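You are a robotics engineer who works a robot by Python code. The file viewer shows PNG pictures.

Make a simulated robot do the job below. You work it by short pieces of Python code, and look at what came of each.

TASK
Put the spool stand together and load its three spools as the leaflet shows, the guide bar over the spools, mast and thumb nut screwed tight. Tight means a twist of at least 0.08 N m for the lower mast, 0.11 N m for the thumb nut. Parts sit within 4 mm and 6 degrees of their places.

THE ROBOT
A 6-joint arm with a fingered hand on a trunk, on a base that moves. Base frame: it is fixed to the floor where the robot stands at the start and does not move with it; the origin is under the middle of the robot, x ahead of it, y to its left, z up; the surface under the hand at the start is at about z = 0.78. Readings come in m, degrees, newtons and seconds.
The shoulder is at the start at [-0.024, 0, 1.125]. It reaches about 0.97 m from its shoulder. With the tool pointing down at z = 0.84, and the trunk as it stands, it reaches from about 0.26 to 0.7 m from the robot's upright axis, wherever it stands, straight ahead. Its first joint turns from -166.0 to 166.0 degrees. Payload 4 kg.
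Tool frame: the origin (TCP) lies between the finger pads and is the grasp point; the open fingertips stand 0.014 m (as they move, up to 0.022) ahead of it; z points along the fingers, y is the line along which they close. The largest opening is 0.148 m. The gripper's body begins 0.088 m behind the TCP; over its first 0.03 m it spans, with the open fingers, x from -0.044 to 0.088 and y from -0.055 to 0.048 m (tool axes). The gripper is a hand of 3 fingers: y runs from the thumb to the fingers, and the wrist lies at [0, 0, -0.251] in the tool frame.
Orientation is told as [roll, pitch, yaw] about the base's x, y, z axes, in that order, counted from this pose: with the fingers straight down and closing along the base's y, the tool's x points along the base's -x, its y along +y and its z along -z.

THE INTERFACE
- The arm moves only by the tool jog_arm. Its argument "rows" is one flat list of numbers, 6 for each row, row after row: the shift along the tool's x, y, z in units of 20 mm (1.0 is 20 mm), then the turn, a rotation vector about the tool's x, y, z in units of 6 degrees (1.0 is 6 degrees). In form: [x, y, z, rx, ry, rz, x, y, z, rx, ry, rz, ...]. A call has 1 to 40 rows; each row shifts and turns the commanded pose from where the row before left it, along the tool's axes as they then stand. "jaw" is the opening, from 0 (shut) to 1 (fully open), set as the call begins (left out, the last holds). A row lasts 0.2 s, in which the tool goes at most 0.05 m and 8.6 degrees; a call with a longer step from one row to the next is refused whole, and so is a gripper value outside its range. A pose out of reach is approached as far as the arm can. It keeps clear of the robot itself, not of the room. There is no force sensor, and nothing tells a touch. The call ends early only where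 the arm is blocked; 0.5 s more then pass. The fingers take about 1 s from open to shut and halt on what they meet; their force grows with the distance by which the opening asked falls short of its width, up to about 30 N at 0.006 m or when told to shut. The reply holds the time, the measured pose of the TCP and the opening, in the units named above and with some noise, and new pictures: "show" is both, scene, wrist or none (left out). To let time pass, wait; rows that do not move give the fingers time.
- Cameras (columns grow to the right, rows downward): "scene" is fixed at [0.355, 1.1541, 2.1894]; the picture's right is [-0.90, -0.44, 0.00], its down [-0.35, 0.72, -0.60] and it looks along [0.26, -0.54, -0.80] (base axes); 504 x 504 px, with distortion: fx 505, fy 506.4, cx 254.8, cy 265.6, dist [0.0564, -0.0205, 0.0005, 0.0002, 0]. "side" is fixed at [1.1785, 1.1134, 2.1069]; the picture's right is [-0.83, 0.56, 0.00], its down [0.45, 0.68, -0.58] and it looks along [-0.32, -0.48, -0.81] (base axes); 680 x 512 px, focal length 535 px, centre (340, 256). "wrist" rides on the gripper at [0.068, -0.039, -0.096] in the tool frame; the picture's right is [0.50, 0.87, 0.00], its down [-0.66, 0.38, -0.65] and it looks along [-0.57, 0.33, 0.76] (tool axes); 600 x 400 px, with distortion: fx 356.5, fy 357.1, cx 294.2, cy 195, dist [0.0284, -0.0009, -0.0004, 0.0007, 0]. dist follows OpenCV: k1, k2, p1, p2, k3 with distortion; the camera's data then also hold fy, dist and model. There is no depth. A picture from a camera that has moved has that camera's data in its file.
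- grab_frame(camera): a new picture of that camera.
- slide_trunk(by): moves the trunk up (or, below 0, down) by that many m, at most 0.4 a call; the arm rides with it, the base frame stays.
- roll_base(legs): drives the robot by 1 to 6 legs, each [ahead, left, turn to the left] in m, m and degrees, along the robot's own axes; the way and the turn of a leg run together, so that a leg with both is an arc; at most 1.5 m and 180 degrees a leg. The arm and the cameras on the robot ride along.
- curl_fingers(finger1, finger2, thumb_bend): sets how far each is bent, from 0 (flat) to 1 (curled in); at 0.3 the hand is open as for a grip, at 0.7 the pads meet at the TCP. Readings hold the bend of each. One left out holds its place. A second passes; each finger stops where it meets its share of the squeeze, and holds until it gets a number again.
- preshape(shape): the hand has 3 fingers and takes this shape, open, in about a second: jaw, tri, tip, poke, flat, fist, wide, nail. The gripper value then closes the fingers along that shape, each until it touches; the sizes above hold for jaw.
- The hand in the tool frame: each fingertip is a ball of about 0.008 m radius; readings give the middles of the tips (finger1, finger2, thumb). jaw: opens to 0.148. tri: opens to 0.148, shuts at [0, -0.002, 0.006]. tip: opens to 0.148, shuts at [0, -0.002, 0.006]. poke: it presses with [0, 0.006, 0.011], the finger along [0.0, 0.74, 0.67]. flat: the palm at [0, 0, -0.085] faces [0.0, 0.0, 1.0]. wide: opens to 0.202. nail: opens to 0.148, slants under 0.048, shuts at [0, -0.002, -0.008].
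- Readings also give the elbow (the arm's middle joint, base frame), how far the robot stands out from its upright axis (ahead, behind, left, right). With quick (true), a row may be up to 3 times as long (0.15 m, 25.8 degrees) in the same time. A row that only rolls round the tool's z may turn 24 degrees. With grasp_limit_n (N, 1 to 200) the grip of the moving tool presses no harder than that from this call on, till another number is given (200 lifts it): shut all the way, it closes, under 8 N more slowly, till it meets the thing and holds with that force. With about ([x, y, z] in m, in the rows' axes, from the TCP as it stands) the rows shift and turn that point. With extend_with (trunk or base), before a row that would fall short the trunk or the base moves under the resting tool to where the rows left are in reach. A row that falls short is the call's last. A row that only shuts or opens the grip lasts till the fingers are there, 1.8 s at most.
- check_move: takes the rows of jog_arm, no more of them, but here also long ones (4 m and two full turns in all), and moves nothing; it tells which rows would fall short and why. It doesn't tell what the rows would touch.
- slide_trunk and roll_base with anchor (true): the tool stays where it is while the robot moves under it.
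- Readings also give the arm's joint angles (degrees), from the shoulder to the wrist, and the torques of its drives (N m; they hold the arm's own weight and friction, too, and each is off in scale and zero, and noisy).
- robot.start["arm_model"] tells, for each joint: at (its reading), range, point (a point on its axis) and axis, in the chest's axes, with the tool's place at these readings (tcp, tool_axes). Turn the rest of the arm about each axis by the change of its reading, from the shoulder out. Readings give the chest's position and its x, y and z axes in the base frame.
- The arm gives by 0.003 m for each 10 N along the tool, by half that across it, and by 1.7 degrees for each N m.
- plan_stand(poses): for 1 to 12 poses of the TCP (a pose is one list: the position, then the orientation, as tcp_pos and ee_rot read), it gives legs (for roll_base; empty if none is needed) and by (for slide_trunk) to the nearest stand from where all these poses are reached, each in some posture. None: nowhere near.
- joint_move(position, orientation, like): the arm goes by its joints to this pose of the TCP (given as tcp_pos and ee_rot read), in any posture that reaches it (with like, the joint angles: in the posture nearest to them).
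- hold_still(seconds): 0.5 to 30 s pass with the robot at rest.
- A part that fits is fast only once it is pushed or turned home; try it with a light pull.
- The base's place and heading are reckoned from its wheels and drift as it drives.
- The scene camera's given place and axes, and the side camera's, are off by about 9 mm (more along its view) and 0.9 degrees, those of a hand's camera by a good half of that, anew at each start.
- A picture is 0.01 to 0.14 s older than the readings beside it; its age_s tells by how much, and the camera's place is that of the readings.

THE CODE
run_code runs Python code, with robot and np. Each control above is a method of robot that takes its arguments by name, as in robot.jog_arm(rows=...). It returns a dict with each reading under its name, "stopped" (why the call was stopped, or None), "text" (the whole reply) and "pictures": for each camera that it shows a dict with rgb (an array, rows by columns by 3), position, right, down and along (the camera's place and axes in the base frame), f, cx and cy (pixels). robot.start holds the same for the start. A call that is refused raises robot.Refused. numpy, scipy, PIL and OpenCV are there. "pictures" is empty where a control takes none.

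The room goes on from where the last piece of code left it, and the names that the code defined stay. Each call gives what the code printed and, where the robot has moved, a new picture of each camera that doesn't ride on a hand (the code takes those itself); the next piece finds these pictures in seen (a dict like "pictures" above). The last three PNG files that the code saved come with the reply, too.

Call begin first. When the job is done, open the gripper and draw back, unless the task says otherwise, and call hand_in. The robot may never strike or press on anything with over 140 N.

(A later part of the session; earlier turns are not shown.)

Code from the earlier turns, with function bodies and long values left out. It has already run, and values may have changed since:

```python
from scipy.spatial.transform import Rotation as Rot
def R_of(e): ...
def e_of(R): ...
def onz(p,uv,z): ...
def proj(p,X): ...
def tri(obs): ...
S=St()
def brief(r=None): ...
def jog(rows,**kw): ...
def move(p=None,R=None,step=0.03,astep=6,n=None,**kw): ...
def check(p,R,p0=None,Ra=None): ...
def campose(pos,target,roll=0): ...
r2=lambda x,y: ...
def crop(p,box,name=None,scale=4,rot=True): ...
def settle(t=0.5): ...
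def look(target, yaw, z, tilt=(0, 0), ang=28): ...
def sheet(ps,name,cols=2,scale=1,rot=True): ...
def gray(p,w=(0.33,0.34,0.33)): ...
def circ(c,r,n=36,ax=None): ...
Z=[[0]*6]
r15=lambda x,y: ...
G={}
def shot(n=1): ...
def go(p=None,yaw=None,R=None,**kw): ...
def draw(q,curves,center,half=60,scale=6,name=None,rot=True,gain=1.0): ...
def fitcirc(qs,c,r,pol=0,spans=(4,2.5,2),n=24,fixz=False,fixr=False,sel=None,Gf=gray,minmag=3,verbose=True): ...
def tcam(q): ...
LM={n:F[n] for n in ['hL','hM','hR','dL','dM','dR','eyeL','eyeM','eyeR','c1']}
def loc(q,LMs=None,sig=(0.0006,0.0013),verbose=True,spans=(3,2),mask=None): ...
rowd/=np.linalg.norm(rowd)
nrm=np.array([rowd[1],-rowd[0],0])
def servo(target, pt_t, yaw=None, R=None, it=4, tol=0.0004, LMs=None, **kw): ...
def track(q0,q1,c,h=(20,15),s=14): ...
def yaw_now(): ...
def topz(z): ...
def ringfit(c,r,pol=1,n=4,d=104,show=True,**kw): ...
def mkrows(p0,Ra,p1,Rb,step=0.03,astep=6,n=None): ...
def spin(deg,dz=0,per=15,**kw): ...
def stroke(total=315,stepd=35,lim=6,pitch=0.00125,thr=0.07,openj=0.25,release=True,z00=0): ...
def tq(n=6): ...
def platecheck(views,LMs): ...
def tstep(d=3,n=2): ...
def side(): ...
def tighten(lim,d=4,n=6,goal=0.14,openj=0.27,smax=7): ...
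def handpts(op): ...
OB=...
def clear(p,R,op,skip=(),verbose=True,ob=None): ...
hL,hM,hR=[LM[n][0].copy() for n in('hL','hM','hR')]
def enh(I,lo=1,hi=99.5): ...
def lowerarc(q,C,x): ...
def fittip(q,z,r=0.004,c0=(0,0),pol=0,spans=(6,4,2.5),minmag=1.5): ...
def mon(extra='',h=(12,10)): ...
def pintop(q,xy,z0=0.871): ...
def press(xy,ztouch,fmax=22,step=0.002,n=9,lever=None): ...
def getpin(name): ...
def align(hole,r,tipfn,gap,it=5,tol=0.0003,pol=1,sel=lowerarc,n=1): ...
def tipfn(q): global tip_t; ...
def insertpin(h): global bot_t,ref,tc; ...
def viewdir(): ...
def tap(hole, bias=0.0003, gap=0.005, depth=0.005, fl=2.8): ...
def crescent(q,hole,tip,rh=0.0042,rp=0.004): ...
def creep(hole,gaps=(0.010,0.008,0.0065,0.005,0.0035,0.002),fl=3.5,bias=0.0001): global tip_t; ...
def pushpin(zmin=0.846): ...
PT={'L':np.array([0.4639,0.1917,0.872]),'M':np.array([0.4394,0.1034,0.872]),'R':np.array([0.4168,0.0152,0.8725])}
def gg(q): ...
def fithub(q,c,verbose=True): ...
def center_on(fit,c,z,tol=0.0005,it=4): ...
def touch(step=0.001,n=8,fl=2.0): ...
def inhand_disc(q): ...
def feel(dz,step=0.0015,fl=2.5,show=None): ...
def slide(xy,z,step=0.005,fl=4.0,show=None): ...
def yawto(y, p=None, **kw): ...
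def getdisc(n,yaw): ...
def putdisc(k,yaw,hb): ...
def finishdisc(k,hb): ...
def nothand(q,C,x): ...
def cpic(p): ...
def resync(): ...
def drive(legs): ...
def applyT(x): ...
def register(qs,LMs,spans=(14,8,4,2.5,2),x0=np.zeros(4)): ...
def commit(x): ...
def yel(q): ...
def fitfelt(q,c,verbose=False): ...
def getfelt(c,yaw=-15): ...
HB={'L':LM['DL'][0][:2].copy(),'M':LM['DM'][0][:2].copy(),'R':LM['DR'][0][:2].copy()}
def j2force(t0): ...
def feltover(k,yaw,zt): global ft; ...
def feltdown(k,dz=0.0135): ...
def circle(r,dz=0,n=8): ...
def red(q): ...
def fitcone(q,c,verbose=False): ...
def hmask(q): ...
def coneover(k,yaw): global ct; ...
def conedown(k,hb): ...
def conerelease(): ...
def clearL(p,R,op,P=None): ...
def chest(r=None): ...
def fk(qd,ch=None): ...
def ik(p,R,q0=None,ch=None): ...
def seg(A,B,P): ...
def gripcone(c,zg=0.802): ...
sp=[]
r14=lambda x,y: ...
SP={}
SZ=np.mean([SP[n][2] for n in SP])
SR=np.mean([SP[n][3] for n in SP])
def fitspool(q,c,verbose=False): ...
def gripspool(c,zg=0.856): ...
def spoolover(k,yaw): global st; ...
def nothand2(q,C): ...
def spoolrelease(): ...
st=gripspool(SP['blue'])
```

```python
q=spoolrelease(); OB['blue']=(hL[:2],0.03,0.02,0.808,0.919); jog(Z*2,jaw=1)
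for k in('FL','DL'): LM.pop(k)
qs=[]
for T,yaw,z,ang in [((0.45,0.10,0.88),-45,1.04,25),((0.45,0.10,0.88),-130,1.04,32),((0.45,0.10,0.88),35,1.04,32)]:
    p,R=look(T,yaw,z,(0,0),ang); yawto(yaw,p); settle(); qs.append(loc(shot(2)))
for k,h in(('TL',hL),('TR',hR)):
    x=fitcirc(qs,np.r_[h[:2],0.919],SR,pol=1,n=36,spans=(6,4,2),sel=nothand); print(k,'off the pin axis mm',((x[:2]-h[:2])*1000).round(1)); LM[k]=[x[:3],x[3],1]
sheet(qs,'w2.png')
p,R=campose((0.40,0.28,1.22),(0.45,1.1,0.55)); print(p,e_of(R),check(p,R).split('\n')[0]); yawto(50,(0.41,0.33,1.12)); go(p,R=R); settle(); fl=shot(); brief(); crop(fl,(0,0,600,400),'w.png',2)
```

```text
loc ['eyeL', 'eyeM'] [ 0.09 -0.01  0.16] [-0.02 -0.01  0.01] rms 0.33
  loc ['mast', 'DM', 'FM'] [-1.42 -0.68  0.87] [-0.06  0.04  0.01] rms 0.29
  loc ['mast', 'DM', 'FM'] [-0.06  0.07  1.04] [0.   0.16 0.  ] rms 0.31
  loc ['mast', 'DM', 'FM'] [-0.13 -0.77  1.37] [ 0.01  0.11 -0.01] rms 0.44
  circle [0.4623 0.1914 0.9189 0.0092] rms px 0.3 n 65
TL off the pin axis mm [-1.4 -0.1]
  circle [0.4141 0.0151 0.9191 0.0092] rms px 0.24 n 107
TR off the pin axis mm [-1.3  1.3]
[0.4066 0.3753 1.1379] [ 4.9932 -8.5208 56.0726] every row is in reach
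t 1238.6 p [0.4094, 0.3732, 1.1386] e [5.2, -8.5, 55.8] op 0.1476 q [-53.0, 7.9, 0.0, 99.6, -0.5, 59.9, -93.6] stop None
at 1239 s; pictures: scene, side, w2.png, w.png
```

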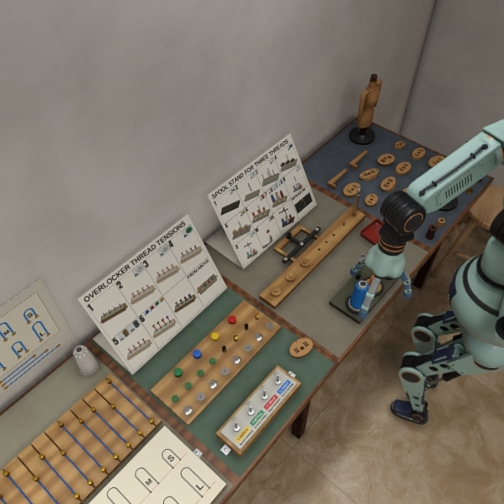

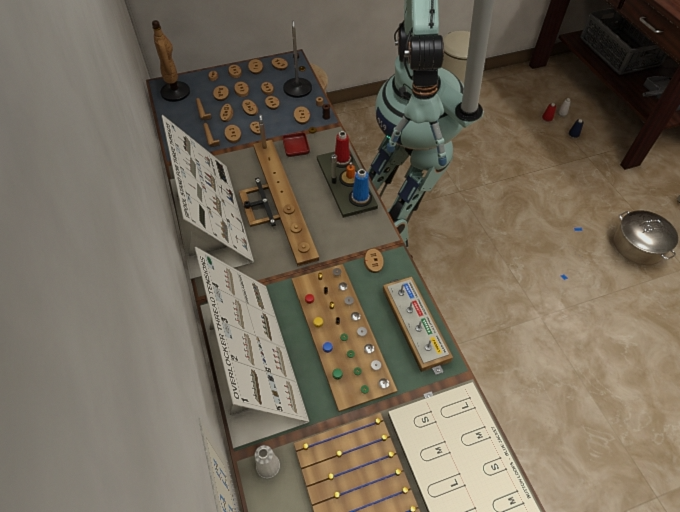

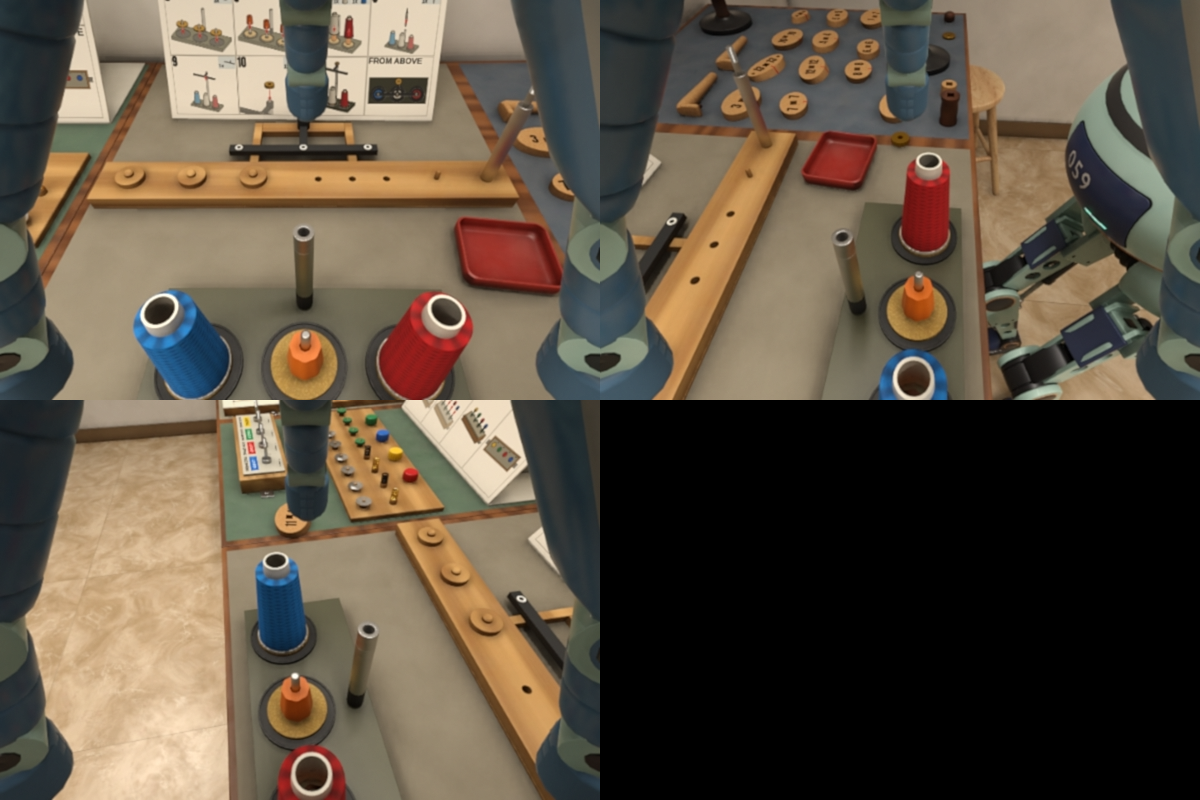

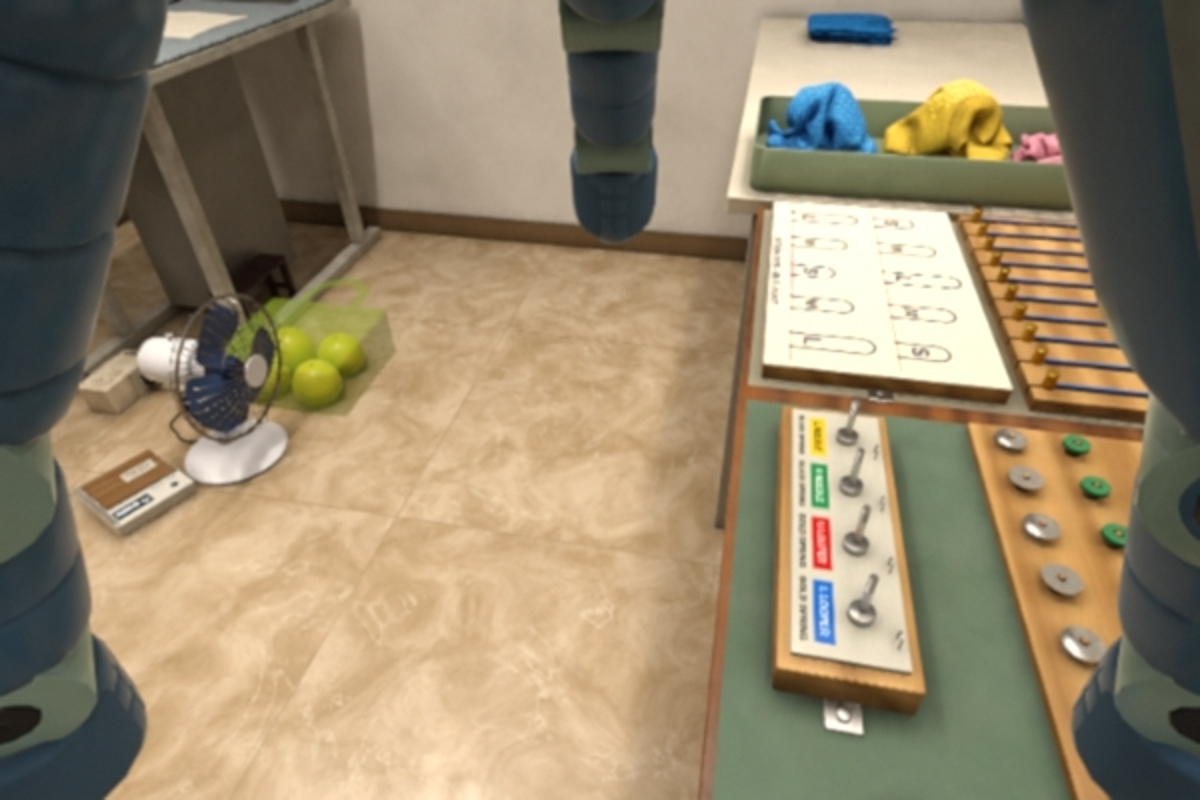

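```python
for n,u,z in [('edge',(735,420),0.78),('edge2',(755,215),0.78),('next leg',(720,527),0.0),('fan',(285,440),0.0),('apples',(395,355),0.0)]:
    X=onz(fl,r2(*u),z); print(n,round(X@nrm,3),round(X@rowd,3))
yawto(-45,(0.50,-0.01,1.12)); settle()
drive([[-0.03,0,0],[0,0,-15.4]]); drive([[0,1.0,0]])
b=np.array(S.last['robot x, y, heading']); print('n',np.r_[b[:2],0]@nrm,'row',np.r_[b[:2],0]@rowd,S.p+S.off,S.yaw)
settle(); q=shot(); crop(q,(0,0,600,400),'w.png',2)
```

```text
edge 0.321 0.919
edge2 0.315 1.392
next leg 0.325 1.485
fan -0.799 1.561
apples -0.688 1.972
None [0.1063, -0.0139, -15.1] [0.4613, -0.1077, 1.118] [0.1, 0.3, -60.6]
None [0.3581, 0.961, -14.5] [0.7108, 0.8748, 1.1168] [0.0, 0.1, -60.0]
n 0.09333938676928523 row 1.0212954366281746 [0.7126 0.8686 1.12  ] -59.6
at 1254 s; pictures: scene, side, w.png
```

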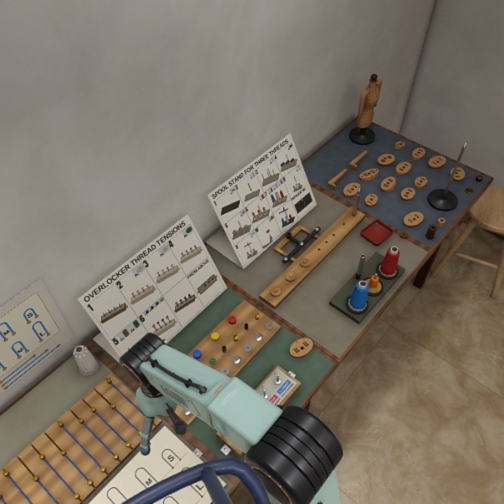

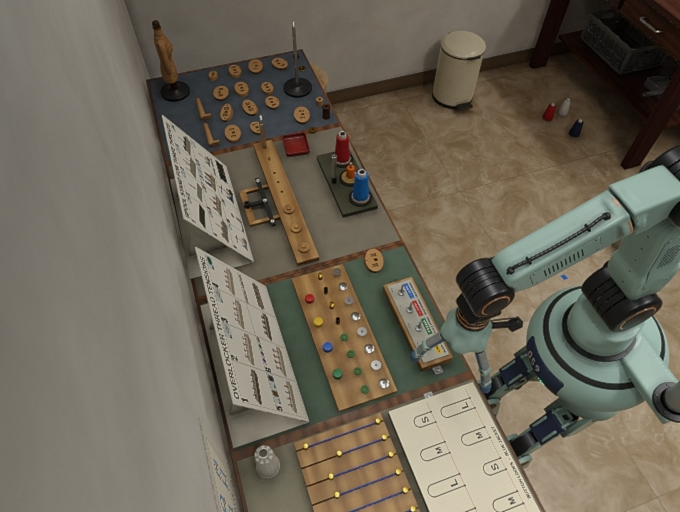

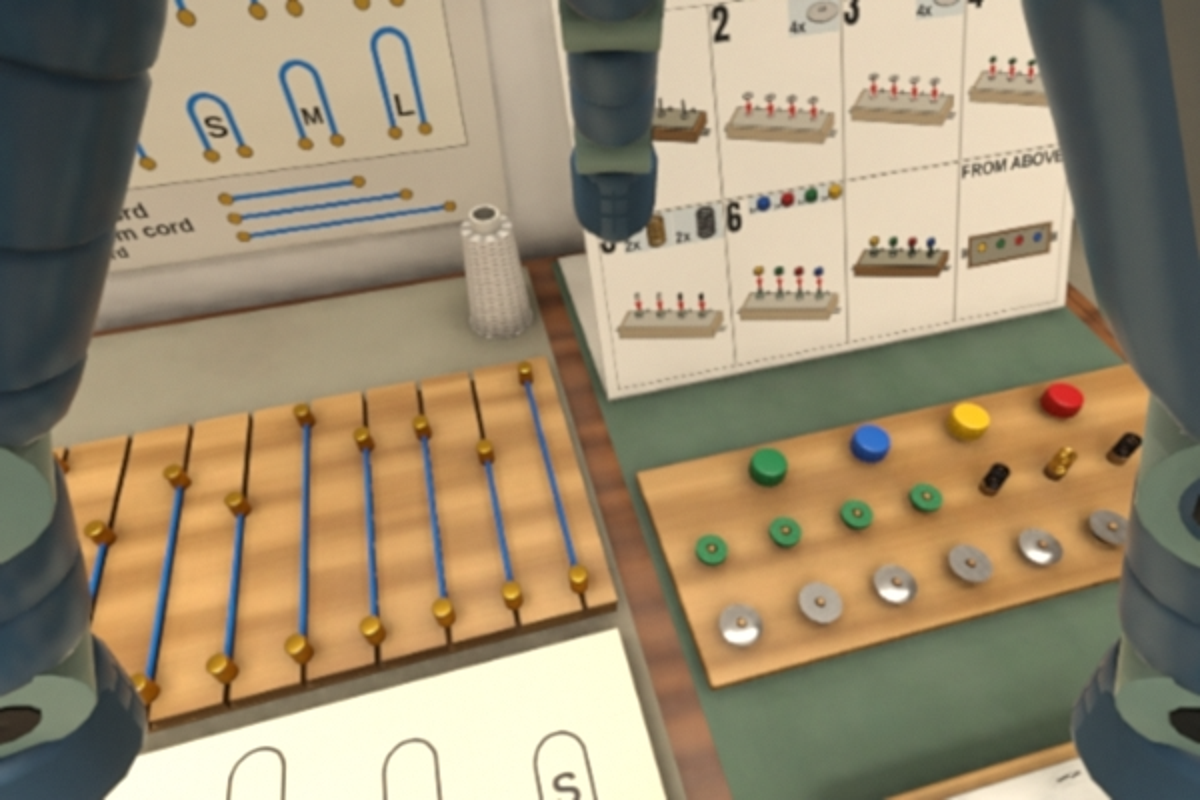

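```python
resync(); S.R=R_of((0,0,e_of(S.R)[2])) if False else S.R
W=[q]
for c,t in [((0.80,0.78,1.16),(1.13,0.74,0.93)),((0.86,1.03,1.16),(1.13,0.72,0.93))]:
    p,R=campose(c,t); print(p,e_of(R),check(p,R).split('\n')[0]); go(p,R=R); settle(); W.append(shot(2))
go((0.68,0.90,1.08),-135); settle(); W.append(shot()); S.yaw=-135
sheet(W[1:],'w.png',scale=1.5)
```

```text
[0.9009 0.767  1.0856] [  7.3359 -12.4096 -37.7751] every row is in reach
[0.9305 0.9478 1.0956] [ 10.2593 -17.0736 -80.5537] every row is in reach
at 1263 s; pictures: scene, side, w.png
```

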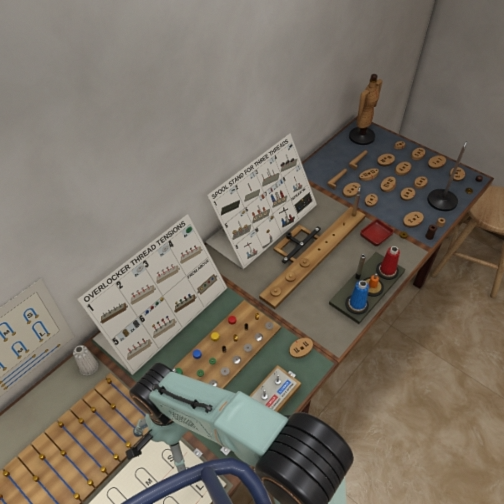

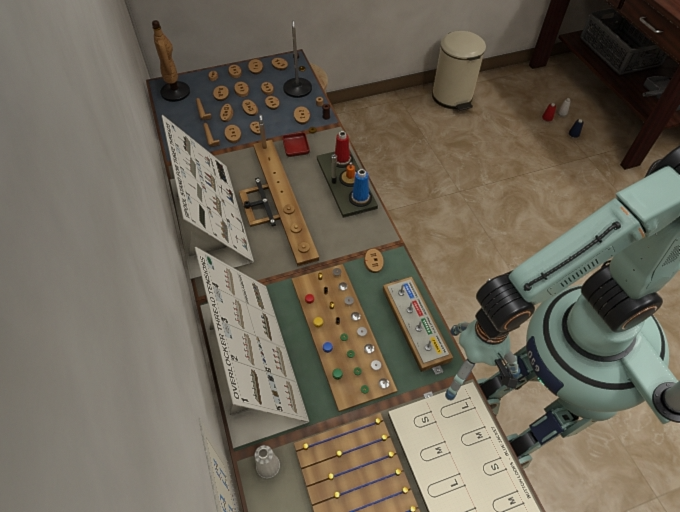

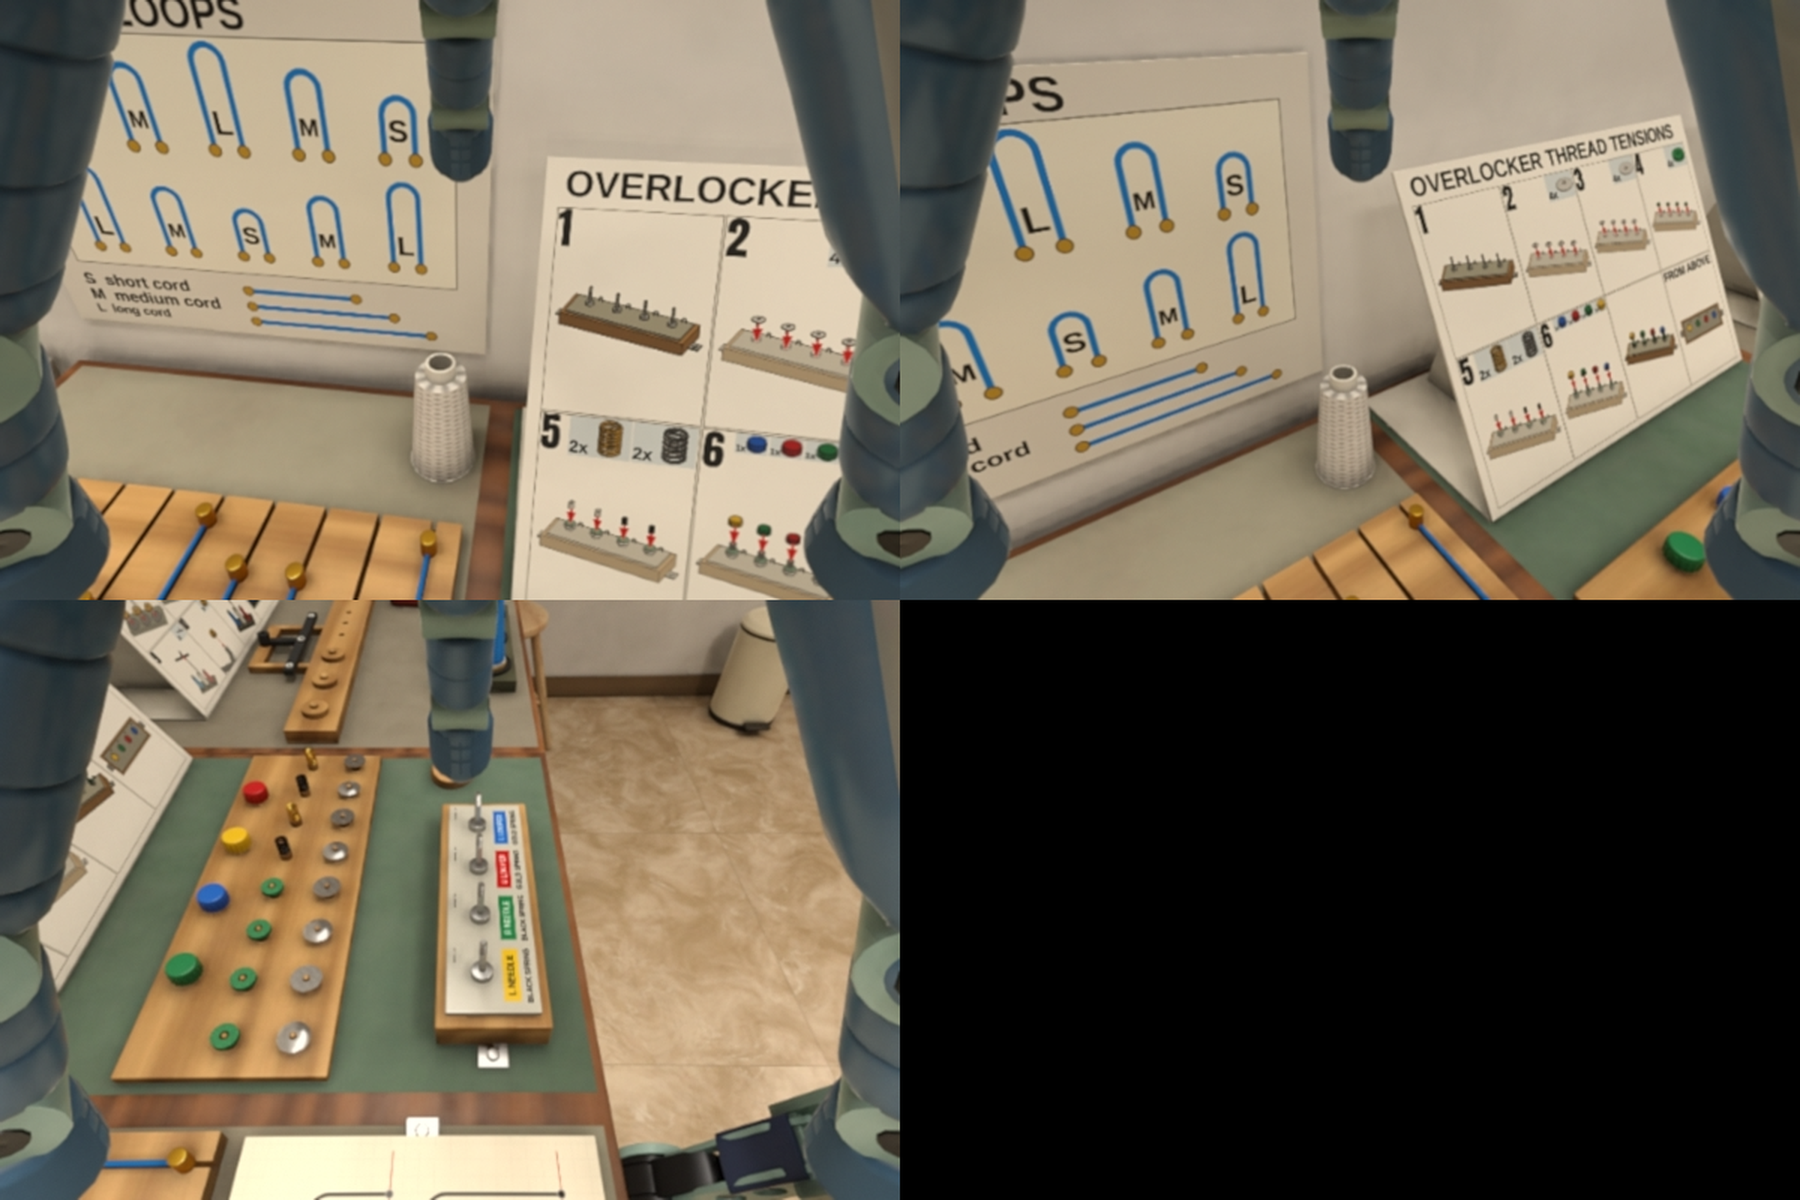

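```python
w0,w1,w2,w3=W
def nr(X): return np.array([X@nrm,X@rowd,X[2]]).round(4)
def fromnr(n,r,z): return nrm*n+rowd*r+np.array([0,0,z])
for n,obs in [('white',[(w0,r2(484,213)),(w1,r15(440,362)),(w2,r15(1343,374))]),('lf_tl',[(w1,r15(548,157)),(w2,r15(1393,171))]),('lf_bl',[(w0,r2(610,398)),(w2,r15(1493,520))]),
  ('poster',[(w1,r15(415,160)),(w2,r15(1252,208))]),('poster2',[(w0,r2(451,206)),(w1,r15(431,336)),(w2,r15(1276,374))]),('knob',[(w0,r2(526,368)),(w1,r15(429,538)),(w2,r15(1416,511))])]:
    X,e=tri(obs); G['W'+n]=X; print(n,X.round(4),nr(X),e)
for u in[(549,760),(622,1170)]: print('edge',nr(onz(w3,r15(*u),0.78)))
print('base',S.last['robot x, y, heading'])
x=fitcirc([w0,w1,w2],G['Wwhite'],SR,pol=1,n=36); WS=x[:3]; print(nr(WS))
```

```text
white [1.1182 0.757  0.8912] [0.8804 1.0239 0.8912] [0.0007, 0.0003, 0.0008]
lf_tl [1.1263 0.6847 1.0465] [0.9071 0.9563 1.0465] [0.0006, 0.0006]
lf_bl [0.9817 0.7222 0.7875] [0.7578 0.9545 0.7875] [0.0001, 0.0001]
poster [1.209  0.7653 1.0184] [0.9657 1.0558 1.0184] [0.0003, 0.0003]
poster2 [1.2077 0.7583 0.8474] [0.9663 1.0487 0.8474] [0.0004, 0.0003, 0.0002]
knob [1.0243 0.7741 0.8109] [0.7853 1.0158 0.8109] [0.0002, 0.0001, 0.0001]
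edge [0.3105 0.5269 0.78  ]
edge [0.3105 1.0114 0.78  ]
base [0.3581, 0.9609, -14.5]
  circle [1.1182 0.757  0.8915 0.0085] rms px 0.25 n 108
[0.8804 1.0239 0.8915]
at 1263 s; pictures: none, as the robot has not moved
```

```python
yawto(-75,(0.75,0.86,1.08),jaw=0.42); settle()
drive([[0.08,0,0]]); resync()
Rw=Rot.from_rotvec(rowd*np.radians(-10)).as_matrix()@R_of((0,0,-75))
LF2=np.array([G['Wlf_bl']+(G['Wlf_tl']-G['Wlf_bl'])*t-rowd*s for t in np.linspace(0,1,60) for s in np.linspace(0,0.4,80)])
WALL=np.array([fromnr(0.966,r,z) for r in np.linspace(0.85,1.2,70) for z in np.linspace(0.78,1.3,100)])
for z in(0.85,0.9,0.95,1.0,1.05):
    p=np.r_[WS[:2],z]; qd,e=ik(p,Rw); print(z,clearL(p,Rw,0.062,LF2),clearL(p,Rw,0.062,WALL),qd.round(0),check(p,Rw).split('\n')[0][:60])
```

```text
None [0.4306, 0.9443, -14.6] [0.8282, 0.8417, 1.0784] [-0.4, 0.0, -75.1]
0.85 6 31 [  1.  63.   0.  46.   0.  54. -30.] every row is in reach
0.9 19 31 [  1.  59.   0.  46.   0.  58. -30.] every row is in reach
0.95 32 31 [  1.  55.   0.  44.   0.  63. -30.] every row is in reach
1.0 29 31 [  1.  53.   0.  40.   0.  69. -30.] every row is in reach
1.05 39 31 [  1.  53.   0.  32.   0.  77. -30.] every row is in reach
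at 1268 s; pictures: scene, side
```

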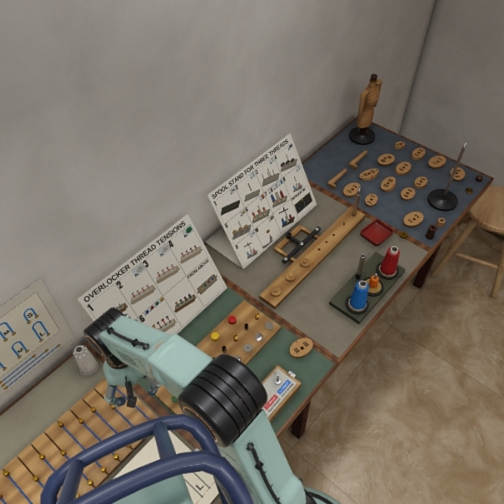

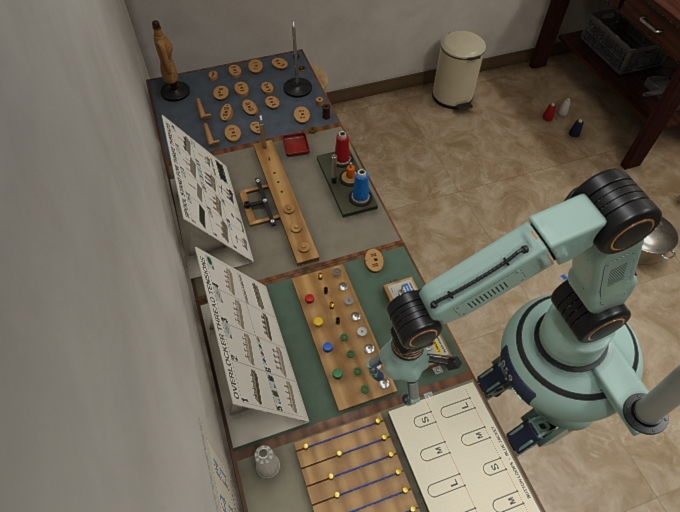

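```python
best=[]
for yaw in(-75,-85,-95):
    for lt in(0,5):
        R=Rot.from_rotvec(nrm*np.radians(-lt)).as_matrix()@Rot.from_rotvec(rowd*np.radians(-10)).as_matrix()@R_of((0,0,yaw))
        print(yaw,lt,(-R[:,2]@rowd).round(2),[(clearL(np.r_[WS[:2],z],R,0.062,LF2),clearL(np.r_[WS[:2],z],R,0.062,WALL)) for z in(0.858,0.9,0.95,1.0)])
Rw=Rot.from_rotvec(nrm*np.radians(-4)).as_matrix()@Rot.from_rotvec(rowd*np.radians(-10)).as_matrix()@R_of((0,0,-85))
print([(clearL(np.r_[WS[:2],z],Rw,0.062,LF2),clearL(np.r_[WS[:2],z],Rw,0.062,WALL)) for z in(0.858,0.9,0.95,1.0)])
go(fromnr(0.70,1.06,1.0),R=Rw); go(fromnr(0.83,1.045,0.96),step=0.015); settle(); q=shot(2); S.off=q['P']-S.p
x=fitcirc([q],np.r_[WS[:2],0.8906],SR,pol=1,n=36,spans=(14,8,4,2),fixz=True,fixr=True); print(nr(x[:3]),nr(WS))
draw(q,[circ(x[:3],SR),LF2[::80]],(300,200),(300,200),2,'w.png')
```

```text
-75 0 0.0 [(7, 31), (19, 31), (32, 31), (29, 31)]
-75 5 0.09 [(15, 31), (27, 31), (37, 31), (34, 31)]
-85 0 0.0 [(14, 37), (23, 37), (25, 37), (20, 37)]
-85 5 0.09 [(22, 37), (31, 37), (30, 37), (25, 37)]
-95 0 0.0 [(20, 44), (25, 44), (17, 44), (11, 44)]
-95 5 0.09 [(28, 44), (33, 44), (22, 44), (17, 44)]
[(20, 37), (30, 37), (29, 37), (24, 37)]
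  circle [1.1192 0.7573 0.8906 0.0091] rms px 0.1 n 36
[0.8812 1.0244 0.8906] [0.8804 1.0239 0.8915]
at 1272 s; pictures: scene, side, w.png
```

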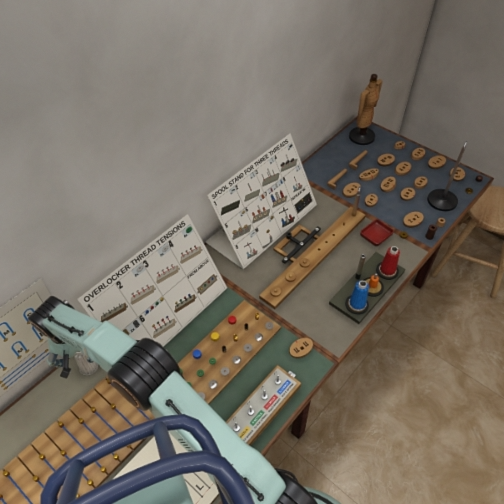

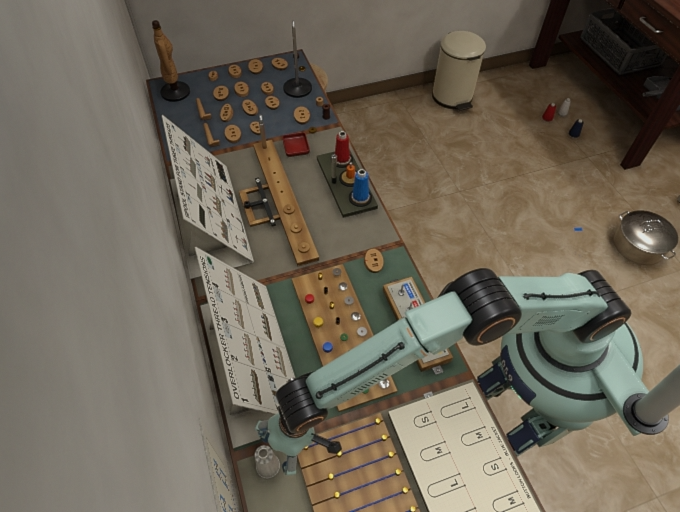

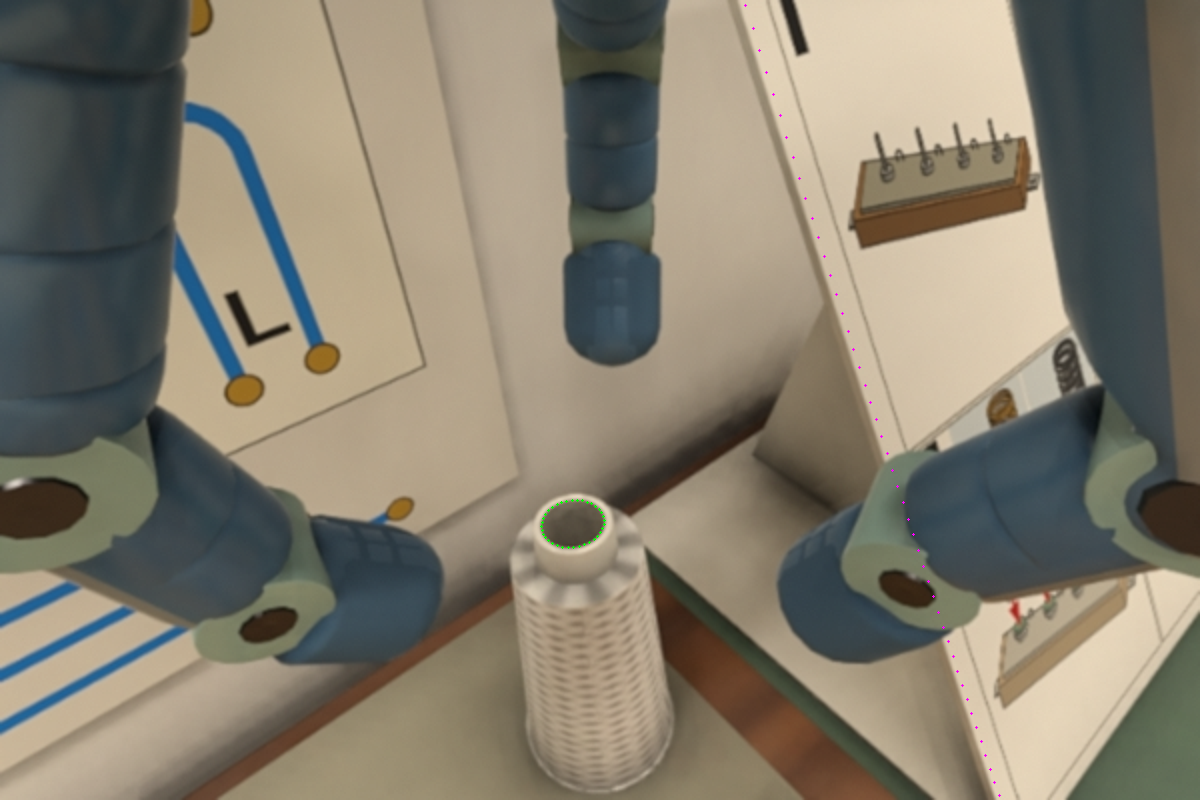

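```python
WS=x[:3].copy(); gp=np.array([0,0,0.006])
def at(z): return np.r_[WS[:2],z]-Rw@gp
go(at(0.925),step=0.012); 
for z in(0.915,0.885,0.852):
    go(at(z),step=0.008); settle(); q=shot(2); h=fitspool(q,WS,True); e=q['P']+q['R']@gp-np.r_[h[:2],z]; print(z,(e*1000).round(1),S.last['joint torques'])
    assert np.abs(e).max()<0.006
    S.off=S.off+0.8*e; go(at(z))
settle(); a=shot(2); WS=fitspool(a,WS,True)
jog(Z*5,jaw=0,grasp_limit_n=10); settle(); b=shot(2); print(S.last['opening'],S.last['fingertips'])
move(S.p+[0,0,0.018],step=0.004); settle(); c=shot(2); print(S.last['opening'],S.last['fingertips'])
wt=a['R'].T@(WS-a['P']); wax=a['R'].T@np.array([0,0,-1.]); print(wt,wax)
sheet([draw(tcam(k),[circ(wt,SR,ax=wax),circ(wt+wax*0.109,0.0285,ax=wax)],(294,160),(120,160),2) for k in (a,b,c)],'w.png',cols=3)
```

```text
circle [1.1206 0.7566 0.8906 0.0091] rms px 0.26 n 36
0.915 [-1.3  0.8 -2.1] [0.27, -28.68, 0.26, -7.64, -0.04, -0.18, 0.0]
  circle [1.1194 0.7569 0.8906 0.0091] rms px 0.22 n 36
0.885 [ 1.5  0.  -1.4] [0.36, -28.68, 0.37, -7.32, -0.05, -0.21, -0.01]
  circle [1.1194 0.7581 0.8906 0.0091] rms px 0.25 n 36
0.852 [-1.2 -1.3  1.3] [0.39, -28.68, 0.32, -7.3, -0.06, -0.2, 0.0]
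  circle [1.12   0.7574 0.8906 0.0091] rms px 0.28 n 36
0.041 [[0.0238, 0.0128, 0.0053], [-0.0237, 0.0126, 0.0048], [0.0003, -0.0282, 0.0051]]
0.041 [[0.0241, 0.0129, 0.0065], [-0.0237, 0.0126, 0.0048], [0.0003, -0.0282, 0.0051]]
[-0.0049  0.0056 -0.032 ] [ 0.1246 -0.1401  0.9823]
at 1286 s; pictures: scene, side, w.png
```

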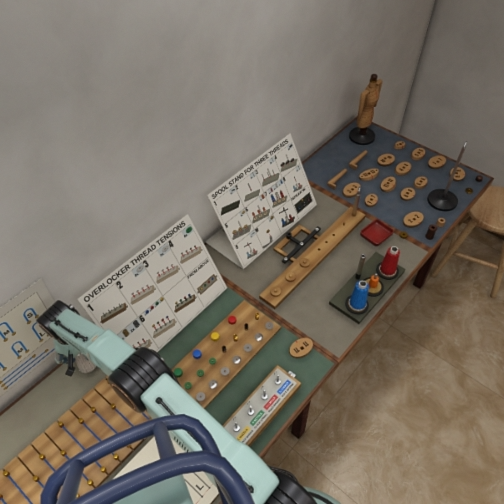

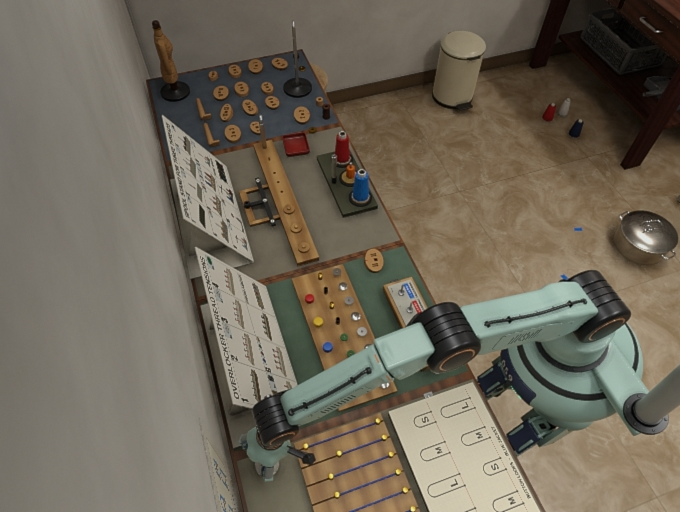

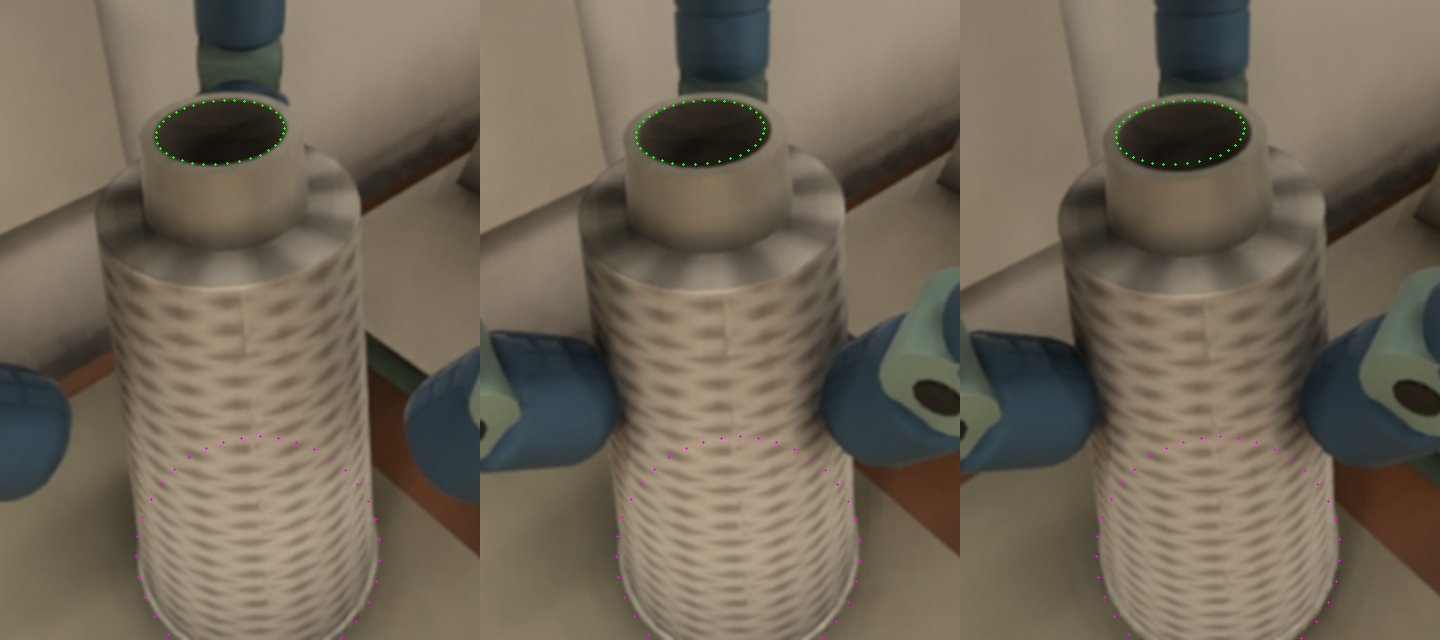

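```python
move(S.p+[0,0,0.05]+0.008*rowd,step=0.012); move(S.p+[0,0,0.03]-0.06*nrm+0.015*rowd,step=0.015); go(fromnr(0.55,1.04,1.10),step=0.025); settle(); d=shot()
b=np.array(S.last['robot x, y, heading']); pb=np.r_[b[:2],0]; print(nr(pb),S.last['opening'])
drive([[-0.075,0,0]]); b=np.array(S.last['robot x, y, heading']); pb=np.r_[b[:2],0]
tg=fromnr(0.09,0.18,0)-pb; h=np.radians(b[2]); leg=[float(tg[0]*np.cos(h)+tg[1]*np.sin(h)),float(-tg[0]*np.sin(h)+tg[1]*np.cos(h)),0]; print(leg)
drive([leg]); resync(); print(S.last['opening'],nr(np.r_[S.last['robot x, y, heading'][:2],0]),S.p,e_of(S.R)); e=shot()
sheet([draw(tcam(k),[circ(wt,SR,ax=wax),circ(wt+wax*0.109,0.0285,ax=wax)],(300,200),(300,200),1) for k in (d,e)],'w.png',scale=1.3)
```

```text
[0.168  1.0242 0.    ] 0.0408
None [0.3576, 0.9628, -14.9] [0.7323, 0.8821, 1.1005] [8.1, -7.3, -85.2]
[-0.007020071371312747, -0.8428752592922129, 0]
None [0.1331, 0.1449, -15.4] [0.5034, 0.0539, 1.1008] [8.1, -7.1, -86.1]
0.0413 [0.0905 0.175  0.    ] [0.5024 0.0545 1.1004] [  8.097   -7.1665 -86.1907]
at 1302 s; pictures: scene, side, w.png
```

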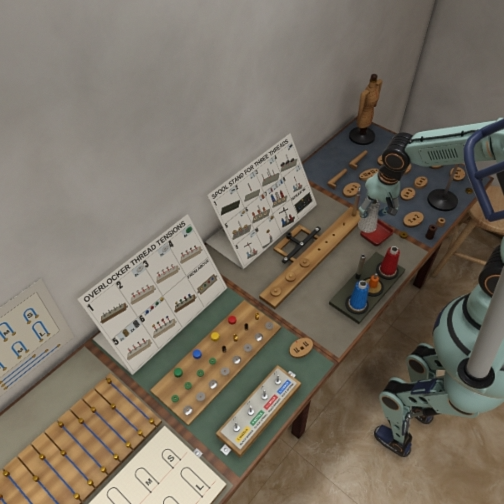

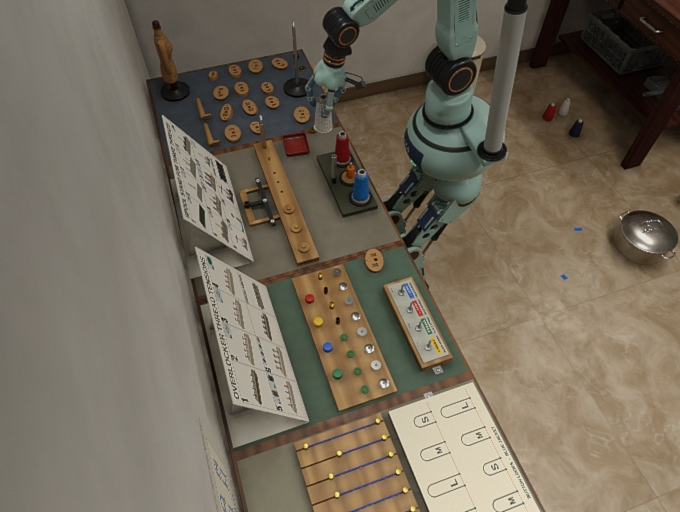

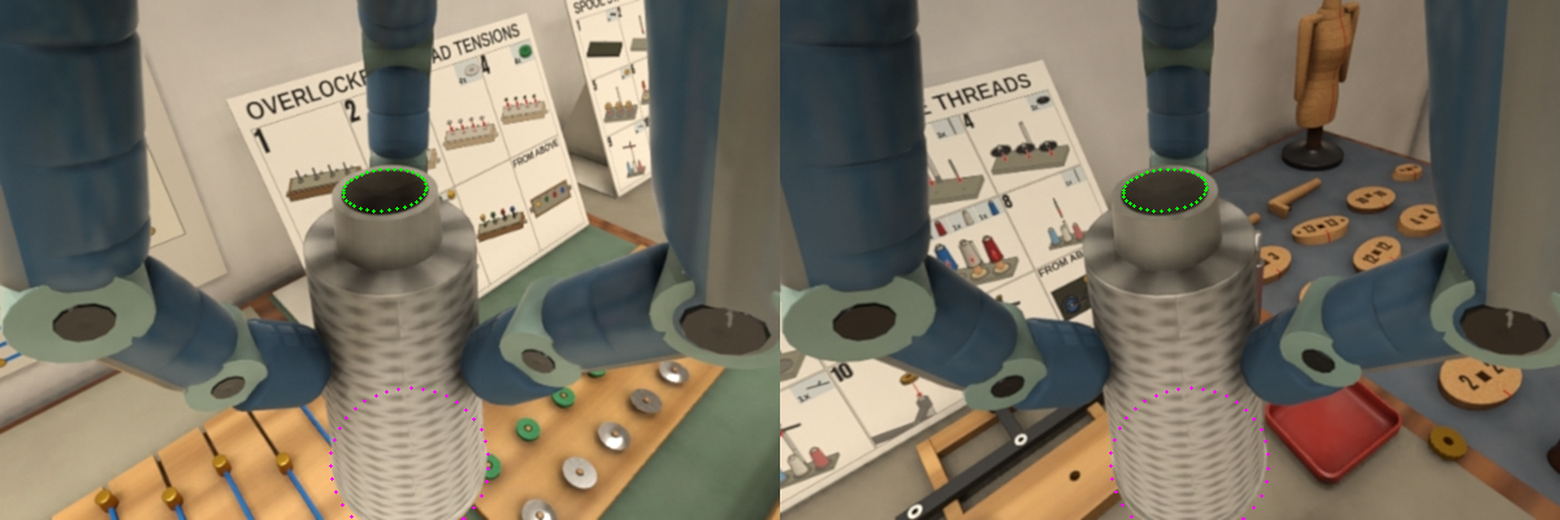

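```python
S.yaw=-86
put=fromnr(0.49,0.435,0.7805); bt_w=wt+wax*0.110
go(put+[0,0,0.20]-S.R@bt_w,step=0.025); settle(); q=shot(2); print(S.R@wax)
draw(q,[circ(put,0.03),circ(LM['TL'][0],SR),circ(LM['mast'][0],0.0046),circ(LM['eyeL'][0],0.0056),circ(LM['eyeM'][0],0.0056),circ(LM['TR'][0],SR)],(300,200),(300,200),2,'w.png')
```

```text
[-0.0004 -0.0002 -1.    ]
at 1305 s; pictures: scene, side, w.png
```

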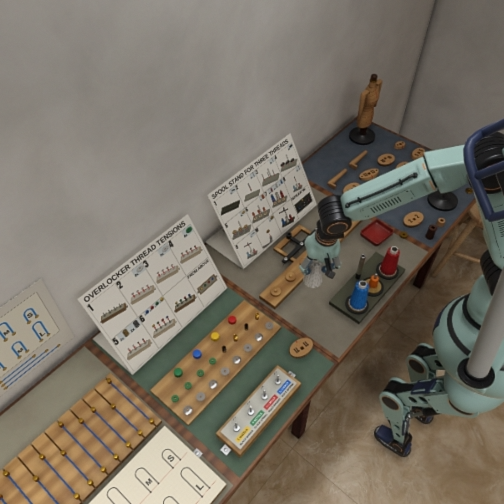

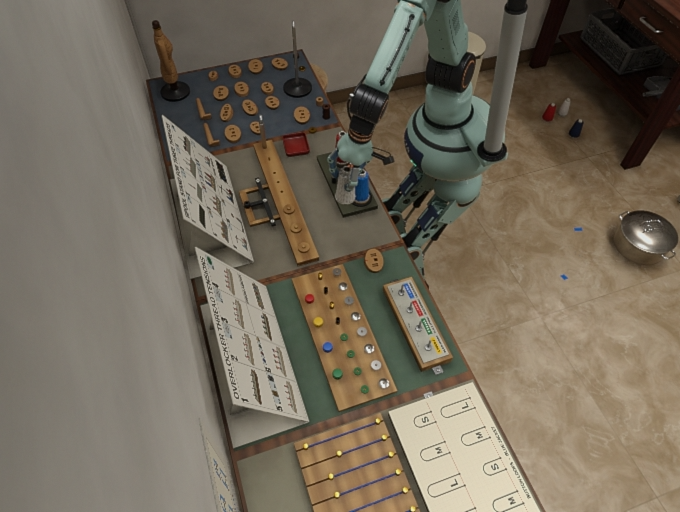

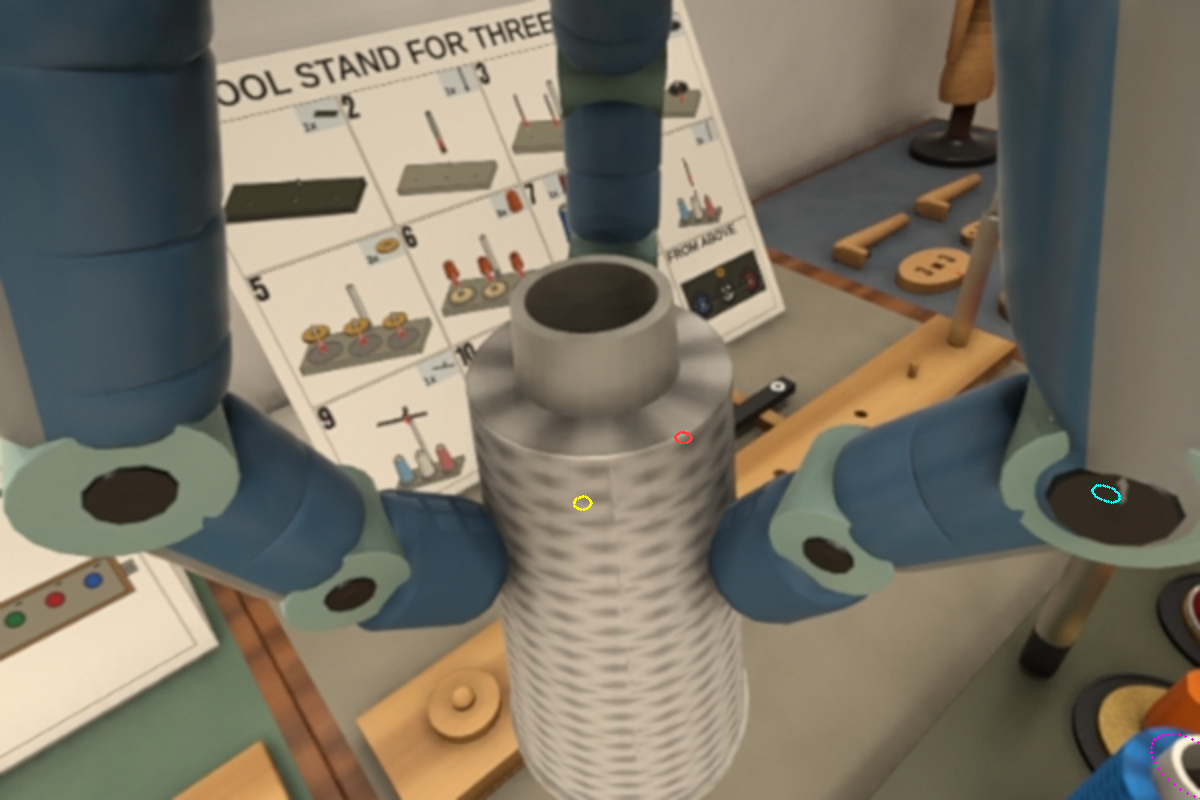

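```python
import inspect
print(S.p,S.yaw,S.off); print(put,wt,wax,bt_w)
print({k:v for k,v in LM.items()})
print(OB)
q=shot(1)
from PIL import Image
Image.fromarray(q['rgb'][::-1,::-1]).save('w.png')
```

```text
[0.5859 0.2918 1.0576] -86 [0. 0. 0.]
[0.587  0.2912 0.7805] [-0.0049  0.0056 -0.032 ] [ 0.1246 -0.1401  0.9823] [ 0.0088 -0.0098  0.076 ]
{'eyeL': [array([0.75  , 0.1181, 0.8022]), np.float64(0.005587899695033813), -1], 'eyeM': [array([0.7264, 0.029 , 0.8025]), np.float64(0.005589820810812246), -1], 'eyeR': [array([ 0.7028, -0.06  ,  0.8024]), np.float64(0.005475323639122077), -1], 'mast': [array([0.4966, 0.0875, 0.9208]), 0.0046, 1], 'DM': [array([0.4394, 0.1025, 0.8027]), np.float64(0.038595935685764415), 1], 'FM': [array([0.4399, 0.1026, 0.809 ]), np.float64(0.029101096777682748), -1], 'TL': [array([0.4623, 0.1914, 0.9189]), np.float64(0.00916752039832474), 1], 'TR': [array([0.4141, 0.0151, 0.9191]), np.float64(0.009193730558059315), 1]}
{'mast': (array([0.4966, 0.0875]), 0.008, 0.008, 0.8, 0.921), 'mA': (array([ 0.6059, -0.1873]), 0.008, 0.008, 0.8, 0.942), 'pinL': (array([0.4638, 0.1915]), 0.004, 0.004, 0.8, 0.872), 'pinM': (array([0.4396, 0.1027]), 0.004, 0.004, 0.8, 0.872), 'pinR': (array([0.4154, 0.0138]), 0.004, 0.004, 0.8, 0.872), 'red': (array([0.4154, 0.0138]), 0.03, 0.02, 0.808, 0.919), 'blue': (array([0.4638, 0.1915]), 0.03, 0.02, 0.808, 0.919)}
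at 1305 s; pictures: w.png
```

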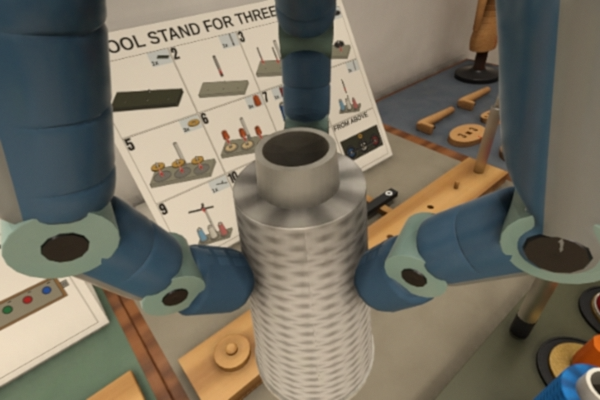

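```python
a=robot.grab_frame(camera='scene')['pictures']['scene']; b=robot.grab_frame(camera='side')['pictures']['side']
Image.fromarray(a['rgb']).resize((1008,1008),Image.LANCZOS).save('a.png'); Image.fromarray(b['rgb']).resize((1360,1024),Image.LANCZOS).save('b.png')
```

```text
at 1305 s; pictures: a.png, b.png
```

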